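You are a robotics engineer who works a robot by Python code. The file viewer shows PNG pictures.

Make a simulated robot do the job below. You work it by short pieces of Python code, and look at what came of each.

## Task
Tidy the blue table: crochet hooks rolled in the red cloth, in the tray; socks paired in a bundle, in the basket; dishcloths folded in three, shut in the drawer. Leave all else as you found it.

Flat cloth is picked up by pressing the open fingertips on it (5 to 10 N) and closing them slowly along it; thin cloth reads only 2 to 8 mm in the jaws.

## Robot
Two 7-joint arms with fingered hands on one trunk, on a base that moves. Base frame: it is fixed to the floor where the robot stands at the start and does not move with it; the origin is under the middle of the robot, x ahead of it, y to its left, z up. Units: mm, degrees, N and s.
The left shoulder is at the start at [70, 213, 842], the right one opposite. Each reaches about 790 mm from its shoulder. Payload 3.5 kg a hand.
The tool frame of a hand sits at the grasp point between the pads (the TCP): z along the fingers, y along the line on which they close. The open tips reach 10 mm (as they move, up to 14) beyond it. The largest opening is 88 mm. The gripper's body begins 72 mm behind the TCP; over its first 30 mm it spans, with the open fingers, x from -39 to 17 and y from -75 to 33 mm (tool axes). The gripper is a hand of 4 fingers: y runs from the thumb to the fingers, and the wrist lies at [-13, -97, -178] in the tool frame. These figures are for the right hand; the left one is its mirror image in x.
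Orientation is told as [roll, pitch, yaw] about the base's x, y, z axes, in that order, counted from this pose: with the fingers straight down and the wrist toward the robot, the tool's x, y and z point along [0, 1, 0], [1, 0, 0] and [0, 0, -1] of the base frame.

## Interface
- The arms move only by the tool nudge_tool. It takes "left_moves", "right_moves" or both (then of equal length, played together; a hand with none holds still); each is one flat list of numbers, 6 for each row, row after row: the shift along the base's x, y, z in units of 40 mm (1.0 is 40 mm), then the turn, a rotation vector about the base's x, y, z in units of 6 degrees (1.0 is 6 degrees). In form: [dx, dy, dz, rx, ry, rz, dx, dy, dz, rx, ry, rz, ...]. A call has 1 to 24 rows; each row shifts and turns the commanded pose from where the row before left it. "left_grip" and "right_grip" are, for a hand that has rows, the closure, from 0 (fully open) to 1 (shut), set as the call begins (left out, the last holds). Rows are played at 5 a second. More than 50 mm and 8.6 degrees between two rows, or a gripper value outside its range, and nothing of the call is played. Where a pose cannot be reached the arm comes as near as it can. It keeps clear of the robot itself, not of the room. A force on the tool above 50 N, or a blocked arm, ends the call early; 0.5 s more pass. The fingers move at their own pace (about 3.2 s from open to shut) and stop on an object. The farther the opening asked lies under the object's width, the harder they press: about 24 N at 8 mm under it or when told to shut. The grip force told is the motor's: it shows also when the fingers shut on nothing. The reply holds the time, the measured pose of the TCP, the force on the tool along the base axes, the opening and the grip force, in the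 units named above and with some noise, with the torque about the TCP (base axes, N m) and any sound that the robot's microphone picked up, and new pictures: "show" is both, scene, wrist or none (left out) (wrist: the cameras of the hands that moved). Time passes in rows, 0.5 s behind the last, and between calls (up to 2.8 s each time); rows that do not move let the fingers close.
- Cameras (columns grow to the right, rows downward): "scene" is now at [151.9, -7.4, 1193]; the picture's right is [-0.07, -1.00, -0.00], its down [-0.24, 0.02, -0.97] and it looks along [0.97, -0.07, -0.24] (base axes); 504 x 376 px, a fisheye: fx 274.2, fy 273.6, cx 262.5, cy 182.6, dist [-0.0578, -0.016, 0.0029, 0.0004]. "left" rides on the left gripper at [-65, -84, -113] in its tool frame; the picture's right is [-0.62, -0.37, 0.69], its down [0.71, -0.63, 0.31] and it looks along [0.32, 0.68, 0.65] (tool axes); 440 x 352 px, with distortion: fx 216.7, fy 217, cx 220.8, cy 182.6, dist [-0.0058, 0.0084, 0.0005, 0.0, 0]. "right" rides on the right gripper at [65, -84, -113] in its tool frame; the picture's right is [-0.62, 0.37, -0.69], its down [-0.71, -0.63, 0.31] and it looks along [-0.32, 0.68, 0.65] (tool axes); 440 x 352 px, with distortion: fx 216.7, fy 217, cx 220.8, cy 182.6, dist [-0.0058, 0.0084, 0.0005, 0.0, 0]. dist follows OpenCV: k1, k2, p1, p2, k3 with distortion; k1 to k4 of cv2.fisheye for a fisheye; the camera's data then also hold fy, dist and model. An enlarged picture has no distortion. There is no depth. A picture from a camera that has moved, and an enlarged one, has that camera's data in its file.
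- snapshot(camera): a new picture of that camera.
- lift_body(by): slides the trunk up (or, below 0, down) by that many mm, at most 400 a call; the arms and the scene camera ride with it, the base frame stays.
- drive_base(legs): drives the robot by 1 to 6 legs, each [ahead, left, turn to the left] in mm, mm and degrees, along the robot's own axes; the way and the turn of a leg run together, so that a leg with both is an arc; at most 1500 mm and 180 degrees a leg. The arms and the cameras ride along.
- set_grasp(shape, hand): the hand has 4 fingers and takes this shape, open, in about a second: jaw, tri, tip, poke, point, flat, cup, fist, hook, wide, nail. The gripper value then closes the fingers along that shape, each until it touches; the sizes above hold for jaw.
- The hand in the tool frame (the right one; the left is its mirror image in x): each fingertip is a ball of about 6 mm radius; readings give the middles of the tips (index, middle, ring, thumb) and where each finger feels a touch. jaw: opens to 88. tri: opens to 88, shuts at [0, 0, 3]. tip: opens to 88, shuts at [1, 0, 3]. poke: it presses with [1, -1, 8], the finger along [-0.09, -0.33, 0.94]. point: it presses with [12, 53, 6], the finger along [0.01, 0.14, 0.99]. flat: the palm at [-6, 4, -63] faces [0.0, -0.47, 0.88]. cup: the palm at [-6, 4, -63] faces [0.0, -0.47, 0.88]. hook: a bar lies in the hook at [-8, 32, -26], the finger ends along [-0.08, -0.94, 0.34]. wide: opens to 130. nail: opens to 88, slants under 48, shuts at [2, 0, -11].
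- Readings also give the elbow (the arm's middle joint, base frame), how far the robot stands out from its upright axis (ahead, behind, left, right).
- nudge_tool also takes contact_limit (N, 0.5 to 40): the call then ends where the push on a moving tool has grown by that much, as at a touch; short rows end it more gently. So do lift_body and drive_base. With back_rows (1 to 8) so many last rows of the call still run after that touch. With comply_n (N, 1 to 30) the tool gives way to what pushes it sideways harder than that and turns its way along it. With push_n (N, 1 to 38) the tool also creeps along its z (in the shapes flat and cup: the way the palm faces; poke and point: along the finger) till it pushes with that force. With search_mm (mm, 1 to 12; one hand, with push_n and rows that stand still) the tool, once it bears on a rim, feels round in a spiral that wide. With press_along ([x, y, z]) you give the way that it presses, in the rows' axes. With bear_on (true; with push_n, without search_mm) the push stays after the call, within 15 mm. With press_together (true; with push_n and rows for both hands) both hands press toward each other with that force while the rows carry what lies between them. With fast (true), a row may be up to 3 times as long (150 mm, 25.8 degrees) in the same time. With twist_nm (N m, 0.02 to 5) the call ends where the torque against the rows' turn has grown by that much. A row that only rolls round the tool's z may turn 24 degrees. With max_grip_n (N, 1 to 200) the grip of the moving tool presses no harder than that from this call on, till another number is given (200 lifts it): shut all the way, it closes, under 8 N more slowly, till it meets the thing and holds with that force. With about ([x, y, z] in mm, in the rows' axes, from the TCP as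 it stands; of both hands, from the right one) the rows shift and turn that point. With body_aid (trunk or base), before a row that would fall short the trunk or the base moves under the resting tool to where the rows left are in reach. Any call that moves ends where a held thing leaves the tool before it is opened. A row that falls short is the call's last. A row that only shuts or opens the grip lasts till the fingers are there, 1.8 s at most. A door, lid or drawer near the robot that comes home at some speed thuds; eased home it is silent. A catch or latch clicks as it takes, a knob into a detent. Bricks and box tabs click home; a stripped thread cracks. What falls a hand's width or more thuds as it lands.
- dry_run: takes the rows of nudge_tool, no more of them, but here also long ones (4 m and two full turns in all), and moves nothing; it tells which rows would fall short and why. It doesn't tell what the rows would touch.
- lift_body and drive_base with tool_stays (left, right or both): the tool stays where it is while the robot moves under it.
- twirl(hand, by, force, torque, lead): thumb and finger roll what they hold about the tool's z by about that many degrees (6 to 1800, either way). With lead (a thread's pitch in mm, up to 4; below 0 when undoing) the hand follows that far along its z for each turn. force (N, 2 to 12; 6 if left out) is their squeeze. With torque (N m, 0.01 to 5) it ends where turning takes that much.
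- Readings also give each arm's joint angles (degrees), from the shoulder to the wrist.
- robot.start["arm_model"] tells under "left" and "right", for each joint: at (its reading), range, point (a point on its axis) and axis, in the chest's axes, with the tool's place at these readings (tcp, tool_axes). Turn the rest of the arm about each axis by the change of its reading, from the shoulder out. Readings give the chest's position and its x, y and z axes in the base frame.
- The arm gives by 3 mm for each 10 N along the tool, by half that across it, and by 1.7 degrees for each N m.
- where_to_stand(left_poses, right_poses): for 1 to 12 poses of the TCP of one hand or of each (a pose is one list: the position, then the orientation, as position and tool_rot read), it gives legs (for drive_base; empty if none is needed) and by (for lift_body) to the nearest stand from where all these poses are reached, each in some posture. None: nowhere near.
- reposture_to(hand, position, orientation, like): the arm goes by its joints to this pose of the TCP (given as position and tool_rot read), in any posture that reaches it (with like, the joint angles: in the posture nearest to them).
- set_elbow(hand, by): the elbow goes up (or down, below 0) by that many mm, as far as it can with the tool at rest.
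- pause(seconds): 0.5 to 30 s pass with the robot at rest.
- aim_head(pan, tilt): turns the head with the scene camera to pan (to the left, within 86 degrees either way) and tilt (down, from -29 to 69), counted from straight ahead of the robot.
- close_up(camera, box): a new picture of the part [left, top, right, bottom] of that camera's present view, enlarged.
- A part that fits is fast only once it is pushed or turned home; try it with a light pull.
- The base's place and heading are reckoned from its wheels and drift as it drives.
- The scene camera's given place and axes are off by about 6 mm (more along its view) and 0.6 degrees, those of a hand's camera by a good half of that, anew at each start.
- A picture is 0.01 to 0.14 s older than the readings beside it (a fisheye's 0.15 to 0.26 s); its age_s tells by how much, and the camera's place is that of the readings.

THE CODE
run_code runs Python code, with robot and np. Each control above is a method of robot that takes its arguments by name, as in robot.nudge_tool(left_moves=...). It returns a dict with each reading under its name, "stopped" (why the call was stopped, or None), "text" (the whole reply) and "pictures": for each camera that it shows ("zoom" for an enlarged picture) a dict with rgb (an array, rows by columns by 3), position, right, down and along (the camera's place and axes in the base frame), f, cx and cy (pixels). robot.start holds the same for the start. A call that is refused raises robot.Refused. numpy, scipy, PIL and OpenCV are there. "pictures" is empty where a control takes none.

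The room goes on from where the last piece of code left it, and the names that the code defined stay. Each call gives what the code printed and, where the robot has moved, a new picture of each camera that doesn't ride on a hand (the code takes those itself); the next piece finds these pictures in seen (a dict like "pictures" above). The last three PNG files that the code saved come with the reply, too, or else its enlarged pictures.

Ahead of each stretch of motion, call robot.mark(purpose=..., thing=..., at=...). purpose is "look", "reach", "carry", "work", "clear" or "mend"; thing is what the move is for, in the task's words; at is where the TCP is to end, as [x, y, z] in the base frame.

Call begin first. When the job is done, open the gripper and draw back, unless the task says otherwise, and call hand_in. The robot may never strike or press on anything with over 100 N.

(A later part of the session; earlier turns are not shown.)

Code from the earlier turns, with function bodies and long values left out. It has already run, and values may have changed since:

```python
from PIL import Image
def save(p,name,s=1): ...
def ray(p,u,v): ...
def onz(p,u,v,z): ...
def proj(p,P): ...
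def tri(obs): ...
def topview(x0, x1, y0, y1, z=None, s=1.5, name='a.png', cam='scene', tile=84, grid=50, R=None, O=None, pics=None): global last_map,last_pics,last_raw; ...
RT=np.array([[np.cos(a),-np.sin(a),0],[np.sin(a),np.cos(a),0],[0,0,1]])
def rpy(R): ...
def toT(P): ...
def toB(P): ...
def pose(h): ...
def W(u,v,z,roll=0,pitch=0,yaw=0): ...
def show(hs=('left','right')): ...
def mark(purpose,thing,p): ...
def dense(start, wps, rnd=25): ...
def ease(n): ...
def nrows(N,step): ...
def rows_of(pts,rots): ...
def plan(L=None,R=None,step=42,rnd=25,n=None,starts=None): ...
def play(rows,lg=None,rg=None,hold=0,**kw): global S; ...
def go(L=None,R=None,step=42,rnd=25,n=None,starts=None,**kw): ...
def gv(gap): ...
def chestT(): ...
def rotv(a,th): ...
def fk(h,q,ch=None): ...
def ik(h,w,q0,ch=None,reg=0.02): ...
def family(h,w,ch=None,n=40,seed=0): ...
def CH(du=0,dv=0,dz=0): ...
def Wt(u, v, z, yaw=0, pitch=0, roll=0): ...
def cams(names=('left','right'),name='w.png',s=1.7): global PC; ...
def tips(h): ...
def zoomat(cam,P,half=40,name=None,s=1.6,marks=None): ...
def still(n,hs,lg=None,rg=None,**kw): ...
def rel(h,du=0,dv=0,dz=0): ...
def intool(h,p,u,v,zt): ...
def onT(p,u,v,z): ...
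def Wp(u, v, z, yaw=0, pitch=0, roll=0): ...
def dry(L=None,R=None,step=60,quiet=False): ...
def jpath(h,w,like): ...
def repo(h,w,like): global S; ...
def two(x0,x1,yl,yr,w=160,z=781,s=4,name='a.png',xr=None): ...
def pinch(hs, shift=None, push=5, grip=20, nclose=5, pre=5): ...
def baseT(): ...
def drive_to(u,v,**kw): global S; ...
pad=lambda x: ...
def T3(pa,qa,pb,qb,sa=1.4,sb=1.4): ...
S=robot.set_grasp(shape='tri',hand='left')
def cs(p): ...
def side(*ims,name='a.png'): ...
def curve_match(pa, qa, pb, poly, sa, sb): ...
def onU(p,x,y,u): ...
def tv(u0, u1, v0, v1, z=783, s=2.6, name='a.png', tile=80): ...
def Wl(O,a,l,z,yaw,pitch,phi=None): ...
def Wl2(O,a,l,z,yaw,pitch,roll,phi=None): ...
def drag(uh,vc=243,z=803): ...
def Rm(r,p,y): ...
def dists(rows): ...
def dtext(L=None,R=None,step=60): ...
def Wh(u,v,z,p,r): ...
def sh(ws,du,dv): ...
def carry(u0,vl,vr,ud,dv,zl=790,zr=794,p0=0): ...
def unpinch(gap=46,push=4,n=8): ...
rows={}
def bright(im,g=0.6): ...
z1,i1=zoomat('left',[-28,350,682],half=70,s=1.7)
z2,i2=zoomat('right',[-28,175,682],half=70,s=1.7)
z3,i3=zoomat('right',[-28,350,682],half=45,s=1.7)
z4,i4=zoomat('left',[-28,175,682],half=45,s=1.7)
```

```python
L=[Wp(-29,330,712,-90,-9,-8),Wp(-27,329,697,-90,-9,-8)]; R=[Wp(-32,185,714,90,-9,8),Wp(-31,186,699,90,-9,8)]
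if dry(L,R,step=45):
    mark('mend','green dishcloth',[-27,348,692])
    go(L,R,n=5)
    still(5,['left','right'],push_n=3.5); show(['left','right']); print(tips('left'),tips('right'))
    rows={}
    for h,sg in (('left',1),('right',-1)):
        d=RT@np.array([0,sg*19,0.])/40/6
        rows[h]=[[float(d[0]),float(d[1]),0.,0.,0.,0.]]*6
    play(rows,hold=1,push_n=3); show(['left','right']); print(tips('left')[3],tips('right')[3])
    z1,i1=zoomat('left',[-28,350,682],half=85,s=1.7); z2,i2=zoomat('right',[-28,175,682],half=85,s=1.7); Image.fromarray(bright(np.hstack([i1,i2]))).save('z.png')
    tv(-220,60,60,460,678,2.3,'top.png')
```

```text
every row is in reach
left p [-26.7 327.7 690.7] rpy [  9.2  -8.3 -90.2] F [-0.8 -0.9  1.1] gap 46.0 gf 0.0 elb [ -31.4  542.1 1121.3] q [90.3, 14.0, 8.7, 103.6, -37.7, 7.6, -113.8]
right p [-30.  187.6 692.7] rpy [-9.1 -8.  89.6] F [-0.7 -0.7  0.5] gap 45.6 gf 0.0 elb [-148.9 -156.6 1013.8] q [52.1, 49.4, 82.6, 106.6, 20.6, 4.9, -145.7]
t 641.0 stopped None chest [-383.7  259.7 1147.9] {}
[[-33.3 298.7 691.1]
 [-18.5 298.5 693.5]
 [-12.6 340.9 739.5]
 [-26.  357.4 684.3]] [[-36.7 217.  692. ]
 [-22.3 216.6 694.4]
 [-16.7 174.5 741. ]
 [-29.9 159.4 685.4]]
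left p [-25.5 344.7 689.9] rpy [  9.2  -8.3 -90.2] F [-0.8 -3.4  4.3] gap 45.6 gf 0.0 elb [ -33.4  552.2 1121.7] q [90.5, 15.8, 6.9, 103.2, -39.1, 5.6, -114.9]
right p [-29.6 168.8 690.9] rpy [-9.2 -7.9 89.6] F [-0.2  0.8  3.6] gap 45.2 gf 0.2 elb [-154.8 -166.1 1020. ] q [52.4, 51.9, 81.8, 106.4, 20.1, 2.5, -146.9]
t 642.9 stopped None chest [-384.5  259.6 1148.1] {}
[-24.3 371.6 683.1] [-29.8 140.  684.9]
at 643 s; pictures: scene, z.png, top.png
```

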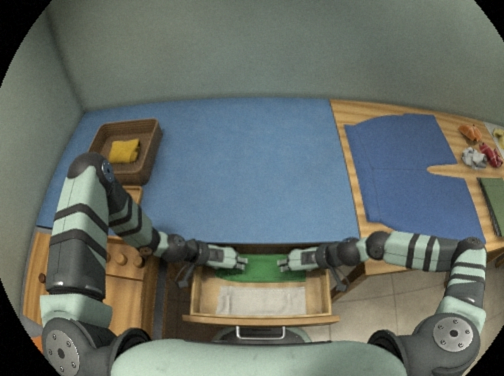

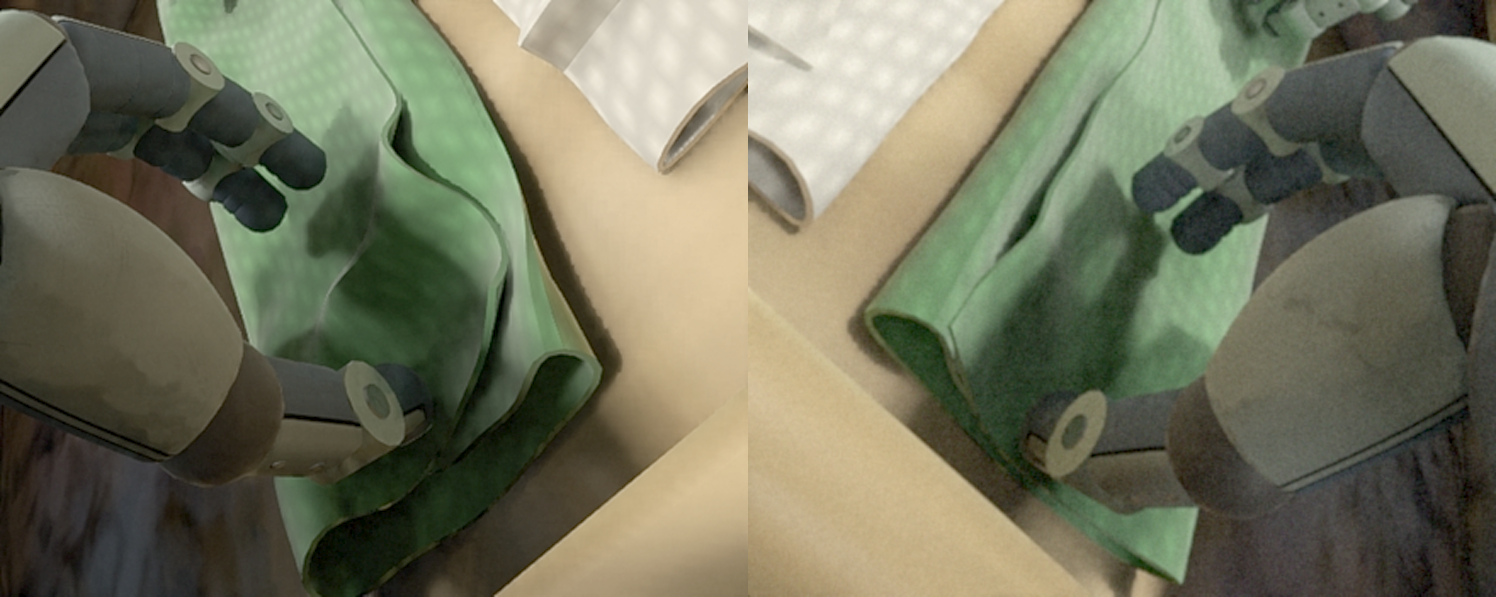

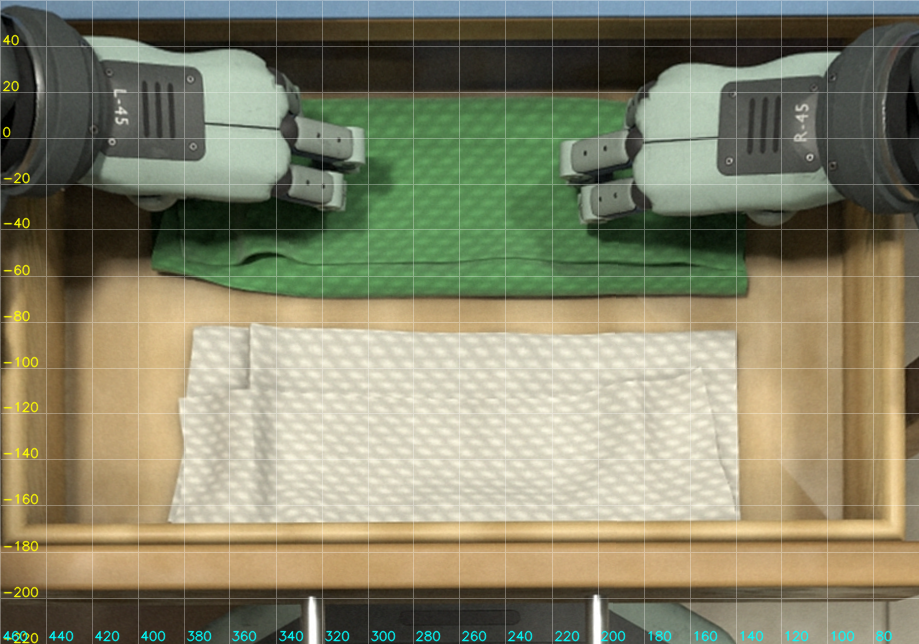

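```python
up=[rel('right',-6,0,25),Wp(-55,165,790,85,-12)]
for v,r,p in [(235,35,-38),(222,40,-38),(222,50,-38),(228,45,-30)]:
    R=up+[Wh(-130,145,803,-25,38),Wh(-262,150,788,-35,42),Wh(-285,190,715,p,r),Wh(-280,v,692,p,r),Wh(-255,v,692,p,r),Wh(-120,v,692,-46,r),Wh(-15,v,692,-50,r)]
    print(v,r,p,len(plan(R=R,step=45)['right']),dtext(R=R,step=45)[:200])
```

```text
235 35 -38 27 right hand would fall short: row 17, 18, 19 (row 17: the arm would meet the robot's body; short by 51.0 mm and 4.0 degrees; another posture of the arm reaches the last pose; with body_aid the robot lo
222 40 -38 27 right hand would fall short: row 17, 18 (row 17: the arm would meet the robot's body; short by 37.0 mm and 2.0 degrees; another posture of the arm reaches the last pose; with body_aid the robot looks 
222 50 -38 27 right hand would fall short: row 18 (row 18: the arm would meet the robot's body; short by 39.0 mm and 0.0 degrees; another posture of the arm reaches the last pose; with body_aid the robot looks for 
228 45 -30 27 right hand would fall short: row 17, 18 (row 17: the arm would meet the robot's body; short by 22.0 mm and 1.0 degrees; another posture of the arm reaches the last pose; with body_aid the robot looks
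at 643 s; pictures: scene
```

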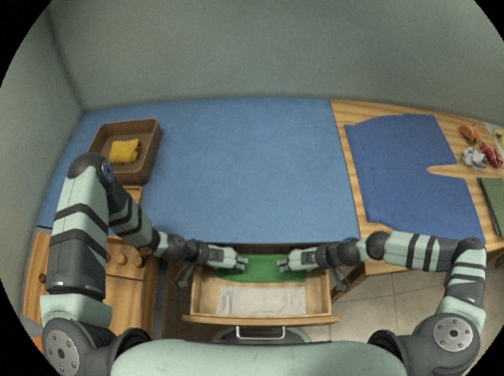

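```python
for v,r,p in [(155,35,-42),(150,40,-45)]:
    R=up+[Wh(-130,145,803,-25,38),Wh(-248,148,788,-35,40),Wh(-250,v,715,p,r),Wh(-232,v,682,p,r),Wh(-100,v,682,-48,r),Wh(26,v,682,-52,r)]
    print(v,r,p,len(plan(R=R,step=45)['right']),dtext(R=R,step=45)[:200])
mark('clear','green dishcloth',[-55,345,800])
go([rel('left',-4,0,24)],[rel('right',-4,0,24)],n=3)
L=[Wp(-50,352,770,-90,-10,-4),Wp(-45,375,850,-85,-10)]; R=[Wp(-55,160,765,88,-11,4),Wp(-75,150,803,70,-16)]
if dry(L,R,step=45):
    go(L,R,step=36,rg=gv(4)); show(['left','right'])
    tv(-220,60,60,460,680,2.3,'top.png')
    z1,i1=zoomat('left',[-70,280,682],half=130,s=1.7); z2,i2=zoomat('right',[-70,260,682],half=150,s=1.7); Image.fromarray(bright(np.hstack([i1,i2]),0.8)).save('z.png')
```

```text
155 35 -42 26 every row is in reach
150 40 -45 26 every row is in reach
every row is in reach
left p [-44.9 374.4 849.3] rpy [  9.7  -0.7 -85.1] F [-0.3 -1.  -0.4] gap 46.4 gf 0.0 elb [ -77.8  551.9 1302. ] q [128.5, 15.2, -1.0, 136.0, -30.7, 10.3, -106.7]
right p [-75.  149.7 803.2] rpy [-15.   -5.3  70.9] F [-0.8  0.2  0.4] gap 9.6 gf 0.0 elb [-206.1 -215.  1066. ] q [54.3, 68.2, 83.7, 142.0, 16.7, 36.4, -133.1]
t 645.6 stopped None chest [-384.4  259.4 1147.8] {}
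at 646 s; pictures: scene, top.png, z.png
```

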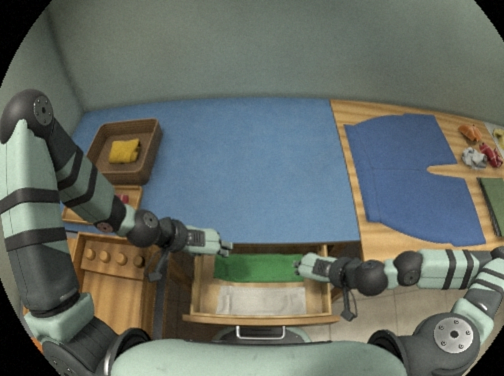

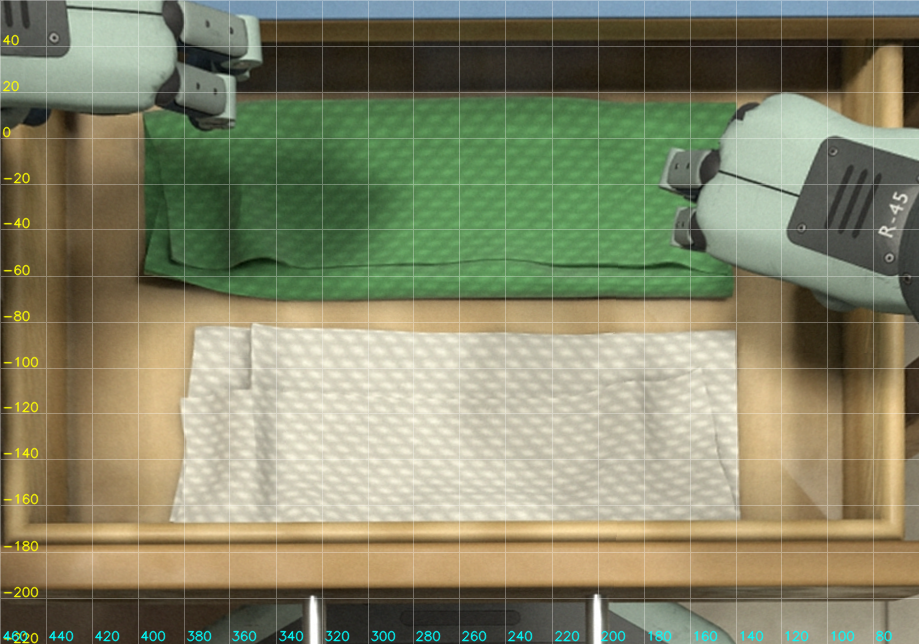

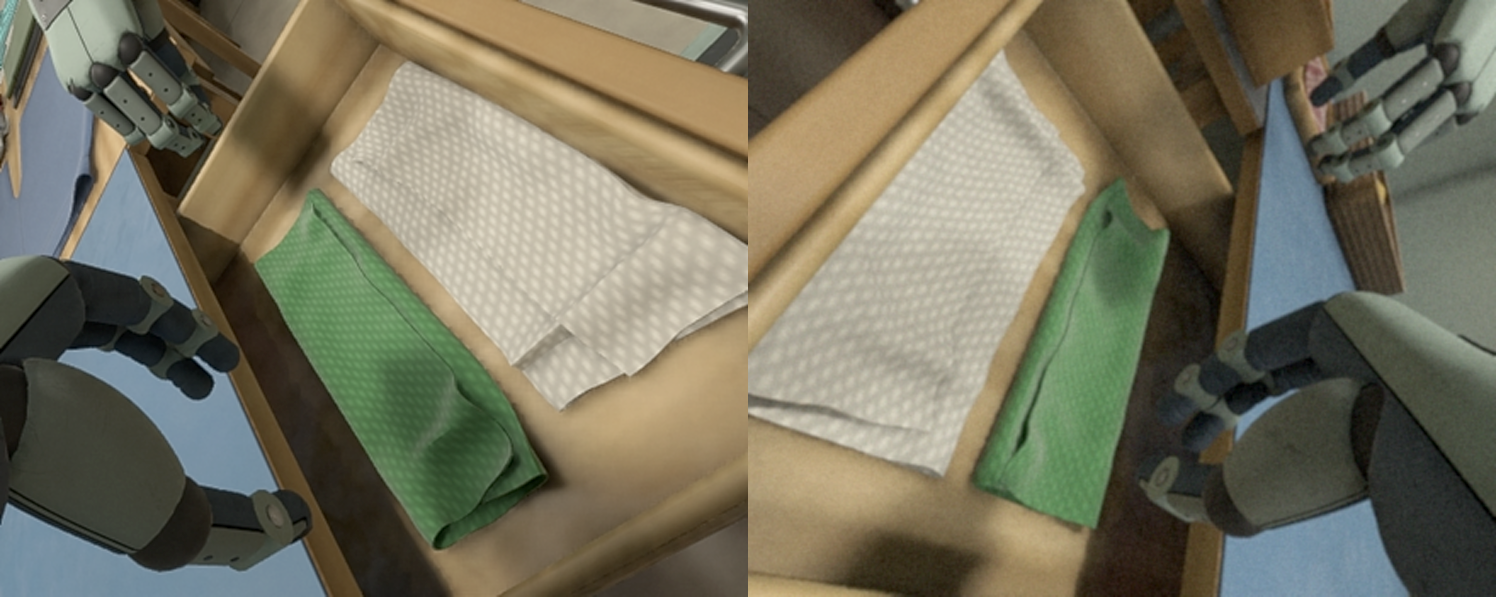

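```python
v,r,p=155,35,-42
A=[Wh(-135,145,803,-25,38),Wh(-248,148,790,-35,40),Wh(-252,v,715,p,r),Wh(-230,v,682,p,r)]
P=[Wh(-100,v,681,-48,r),Wh(5,v,680,-52,r)]
if dry(R=A+P,step=45):
    mark('reach','drawer front',A[-1][0])
    go(R=A,step=40); show(['right'])
    mark('work','drawer',[25,v,680])
    play(plan(R=P,n=20),contact_limit=12); show(['right']); print([l for l in S['text'].split('\n') if 'sound' in l or 'heard' in l])
    z0,i4=zoomat('scene',[10,250,720],half=70,s=1.8,name='z2.png')
    cams()
```

```text
every row is in reach
right p [-229.8  155.5  682.3] rpy [ 34.8 -41.9  -0.3] F [-0.5 -0.3  0.3] gap 4.4 gf 0.0 elb [-418.7 -112.5  922.2] q [-25.7, 38.2, 99.7, 88.2, -70.6, -31.9, -124.9]
t 649.8 stopped None chest [-386.1  259.9 1148.7] {}
right p [  3.5 155.  680.2] rpy [ 35.2 -51.8   0.1] F [-2.3 -0.4  0.9] gap 4.0 gf 0.0 elb [-301.7  -88.4  886. ] q [1.1, 32.6, 108.1, 74.7, -54.9, -26.4, -115.5]
t 659.5 stopped None chest [-384.9  260.  1148.9] {'right_touch': [None, [-10.1, 24.5, -0.2], None, None]}
[]
at 660 s; pictures: scene, z2.png, w.png
```

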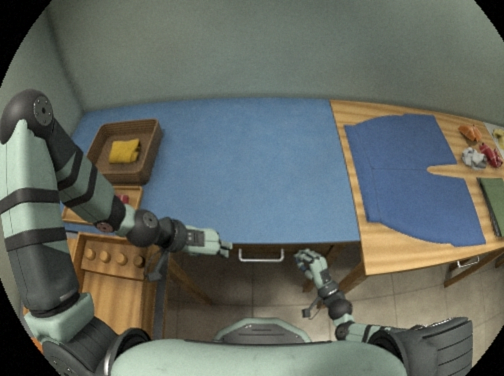

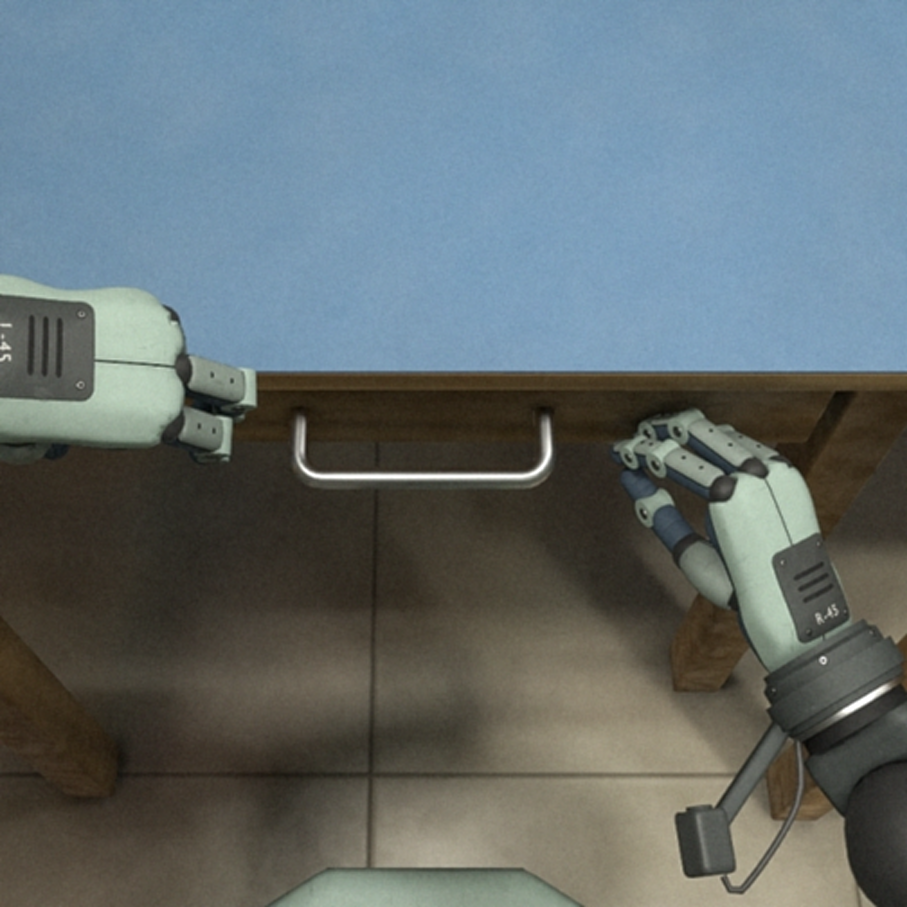

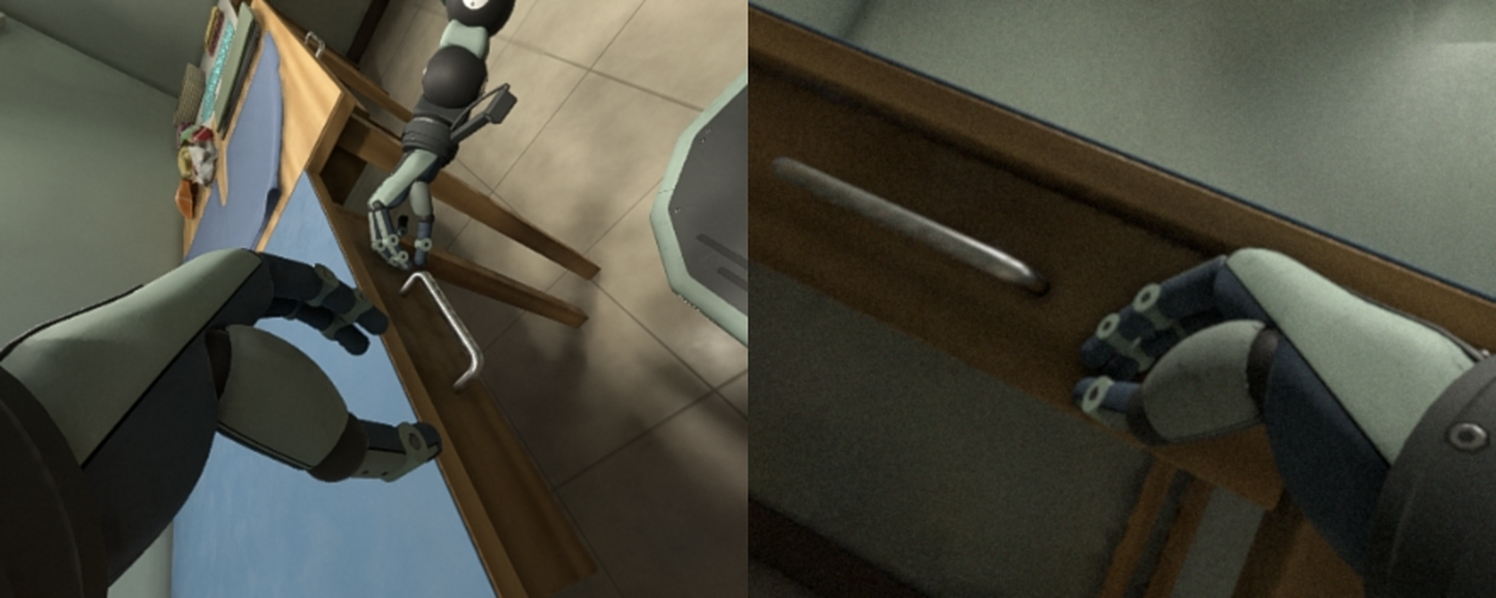

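```python
play(plan(R=[Wh(27,v,680,-53,r)],n=8),contact_limit=7); show(['right']); print([l for l in S['text'].split('\n') if 'sound' in l or 'heard' in l])
z0,i4=zoomat('scene',[10,250,720],half=70,s=1.8,name='z2.png')
```

```text
STOPPED: stopped in row 6 (right hand): the force on the tool changed by as much as was asked; the commanded pose now lies on the row's line, as far along as the tool got
right p [ 14.3 155.  680.9] rpy [ 35.2 -53.    0.1] F [-5.9 -0.8  0.5] gap 4.0 gf 0.0 elb [-295.1  -82.1  882.9] q [2.5, 31.3, 108.2, 72.1, -55.1, -27.3, -114.5]
t 661.3 stopped stopped in row 6 (right hand): the force on the tool changed by as much as was asked; the commanded pose now lies on the row's line, as far along as the tool got chest [-385.7  259.8 1148.7] {'right_touch': [None, [-10.6, 23.4, -0.4], None, None], 'heard': 'thud'}
['heard: thud']
at 661 s; pictures: scene, z2.png
```

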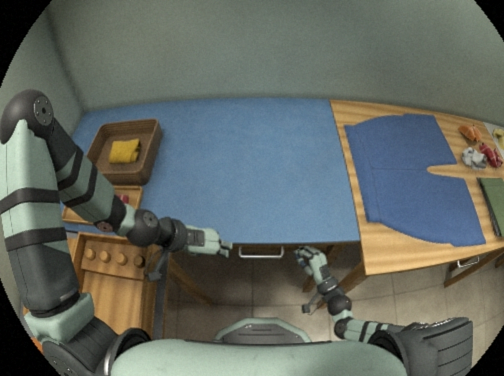

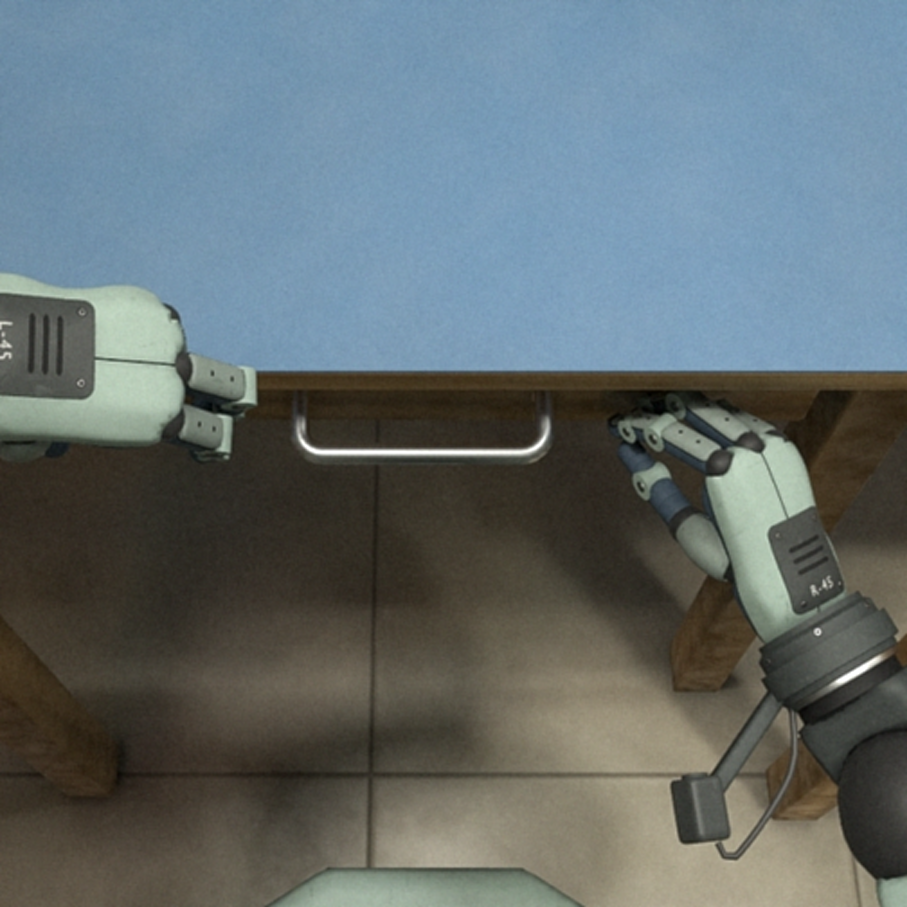

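```python
R1=[Wh(-35,150,682,-53,35)]; R=[Wh(-90,135,700,-48,35),Wh(-130,115,740,-42,36)]; L=[Wp(-70,380,850,-82,-8)]
if dry(L,R1+R,step=45):
    mark('clear','drawer',R[-1][0])
    go(R=R1,n=3)
    go(L,R,n=8,lg=0,rg=0,hold=7); show(['left','right'])
    z0,i4=zoomat('scene',[10,250,720],half=70,s=1.5,name='z2.png')
    z1,i1=zoomat('scene',[100,790,800],half=40,s=1.4); z2,i2=zoomat('scene',[305,745,800],half=45,s=1.4); Image.fromarray(np.hstack([i1,i2])).save('z.png')
```

```text
every row is in reach
left p [-70.  379.3 850. ] rpy [  8.2  -0.9 -82.2] F [-0.2 -1.2 -0.2] gap 88.0 gf 0.0 elb [ -79.4  563.1 1299.9] q [128.0, 17.2, -2.7, 140.6, -31.3, 13.9, -108.4]
right p [-129.5  115.2  740.4] rpy [ 36.2 -41.9  -0. ] F [-0.5 -0.2  0.1] gap 87.6 gf 0.0 elb [-352.3 -178.9  961.1] q [-12.4, 55.2, 97.6, 108.1, -64.0, -19.7, -123.8]
t 666.2 stopped None chest [-385.4  259.6 1149.3] {}
at 666 s; pictures: scene, z2.png, z.png
```

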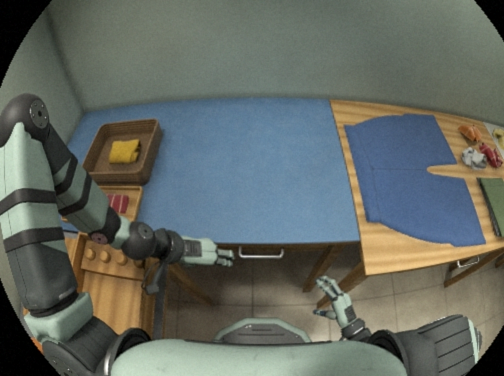

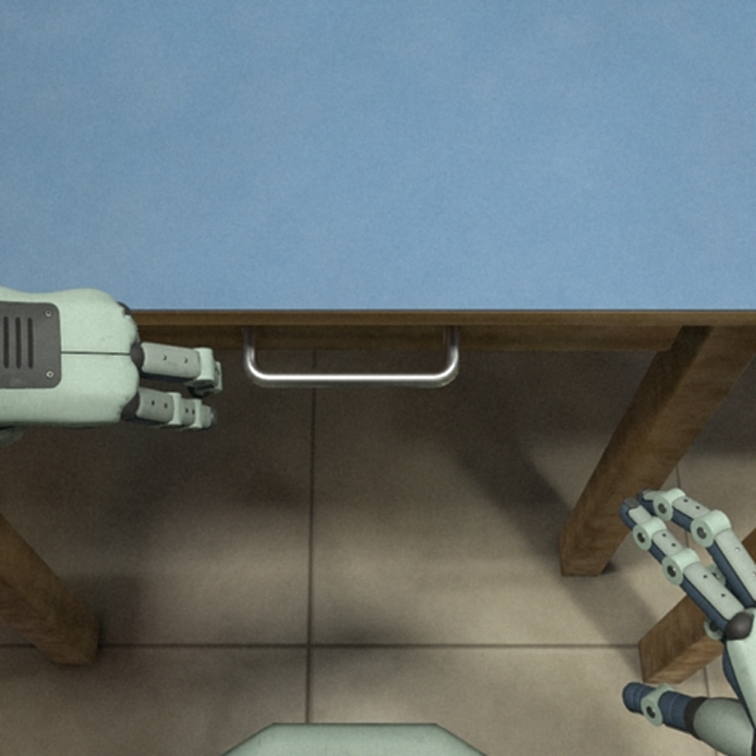

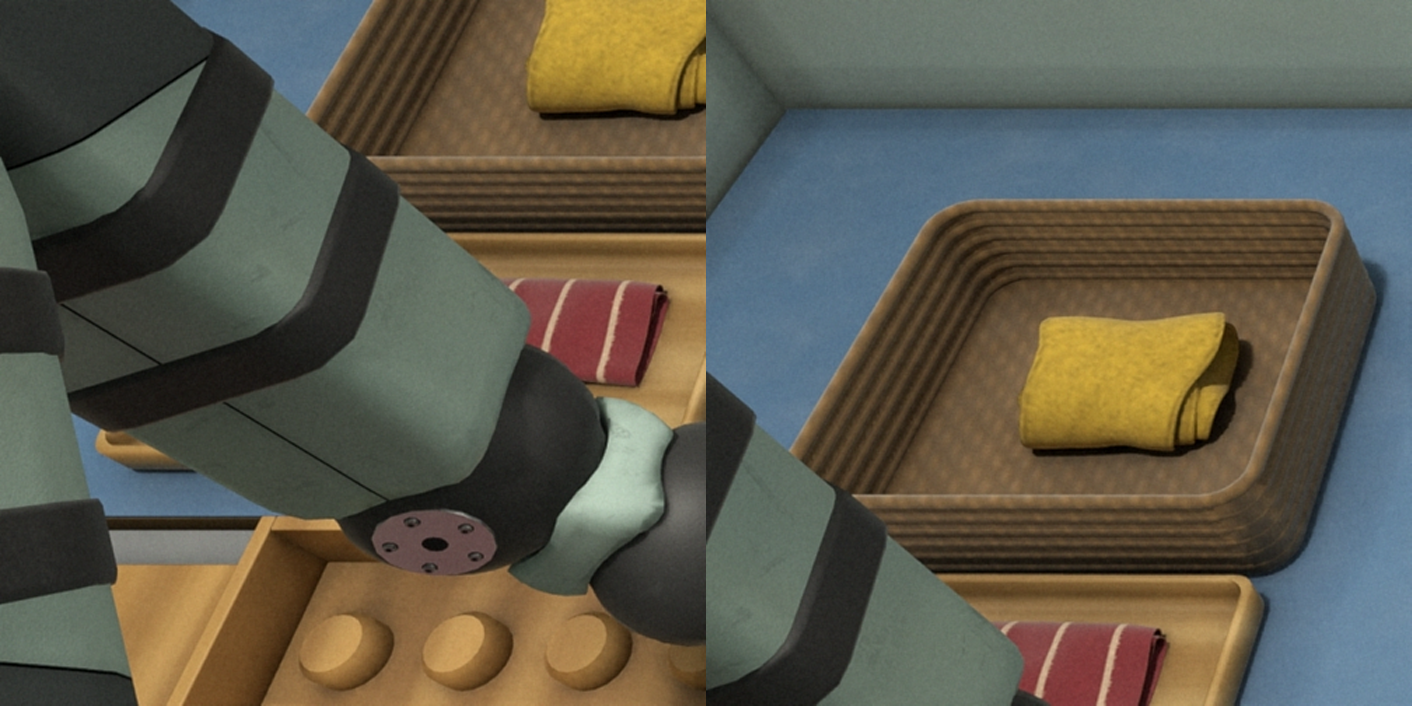

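Request:
hand_in()

```text
Handed in.
```

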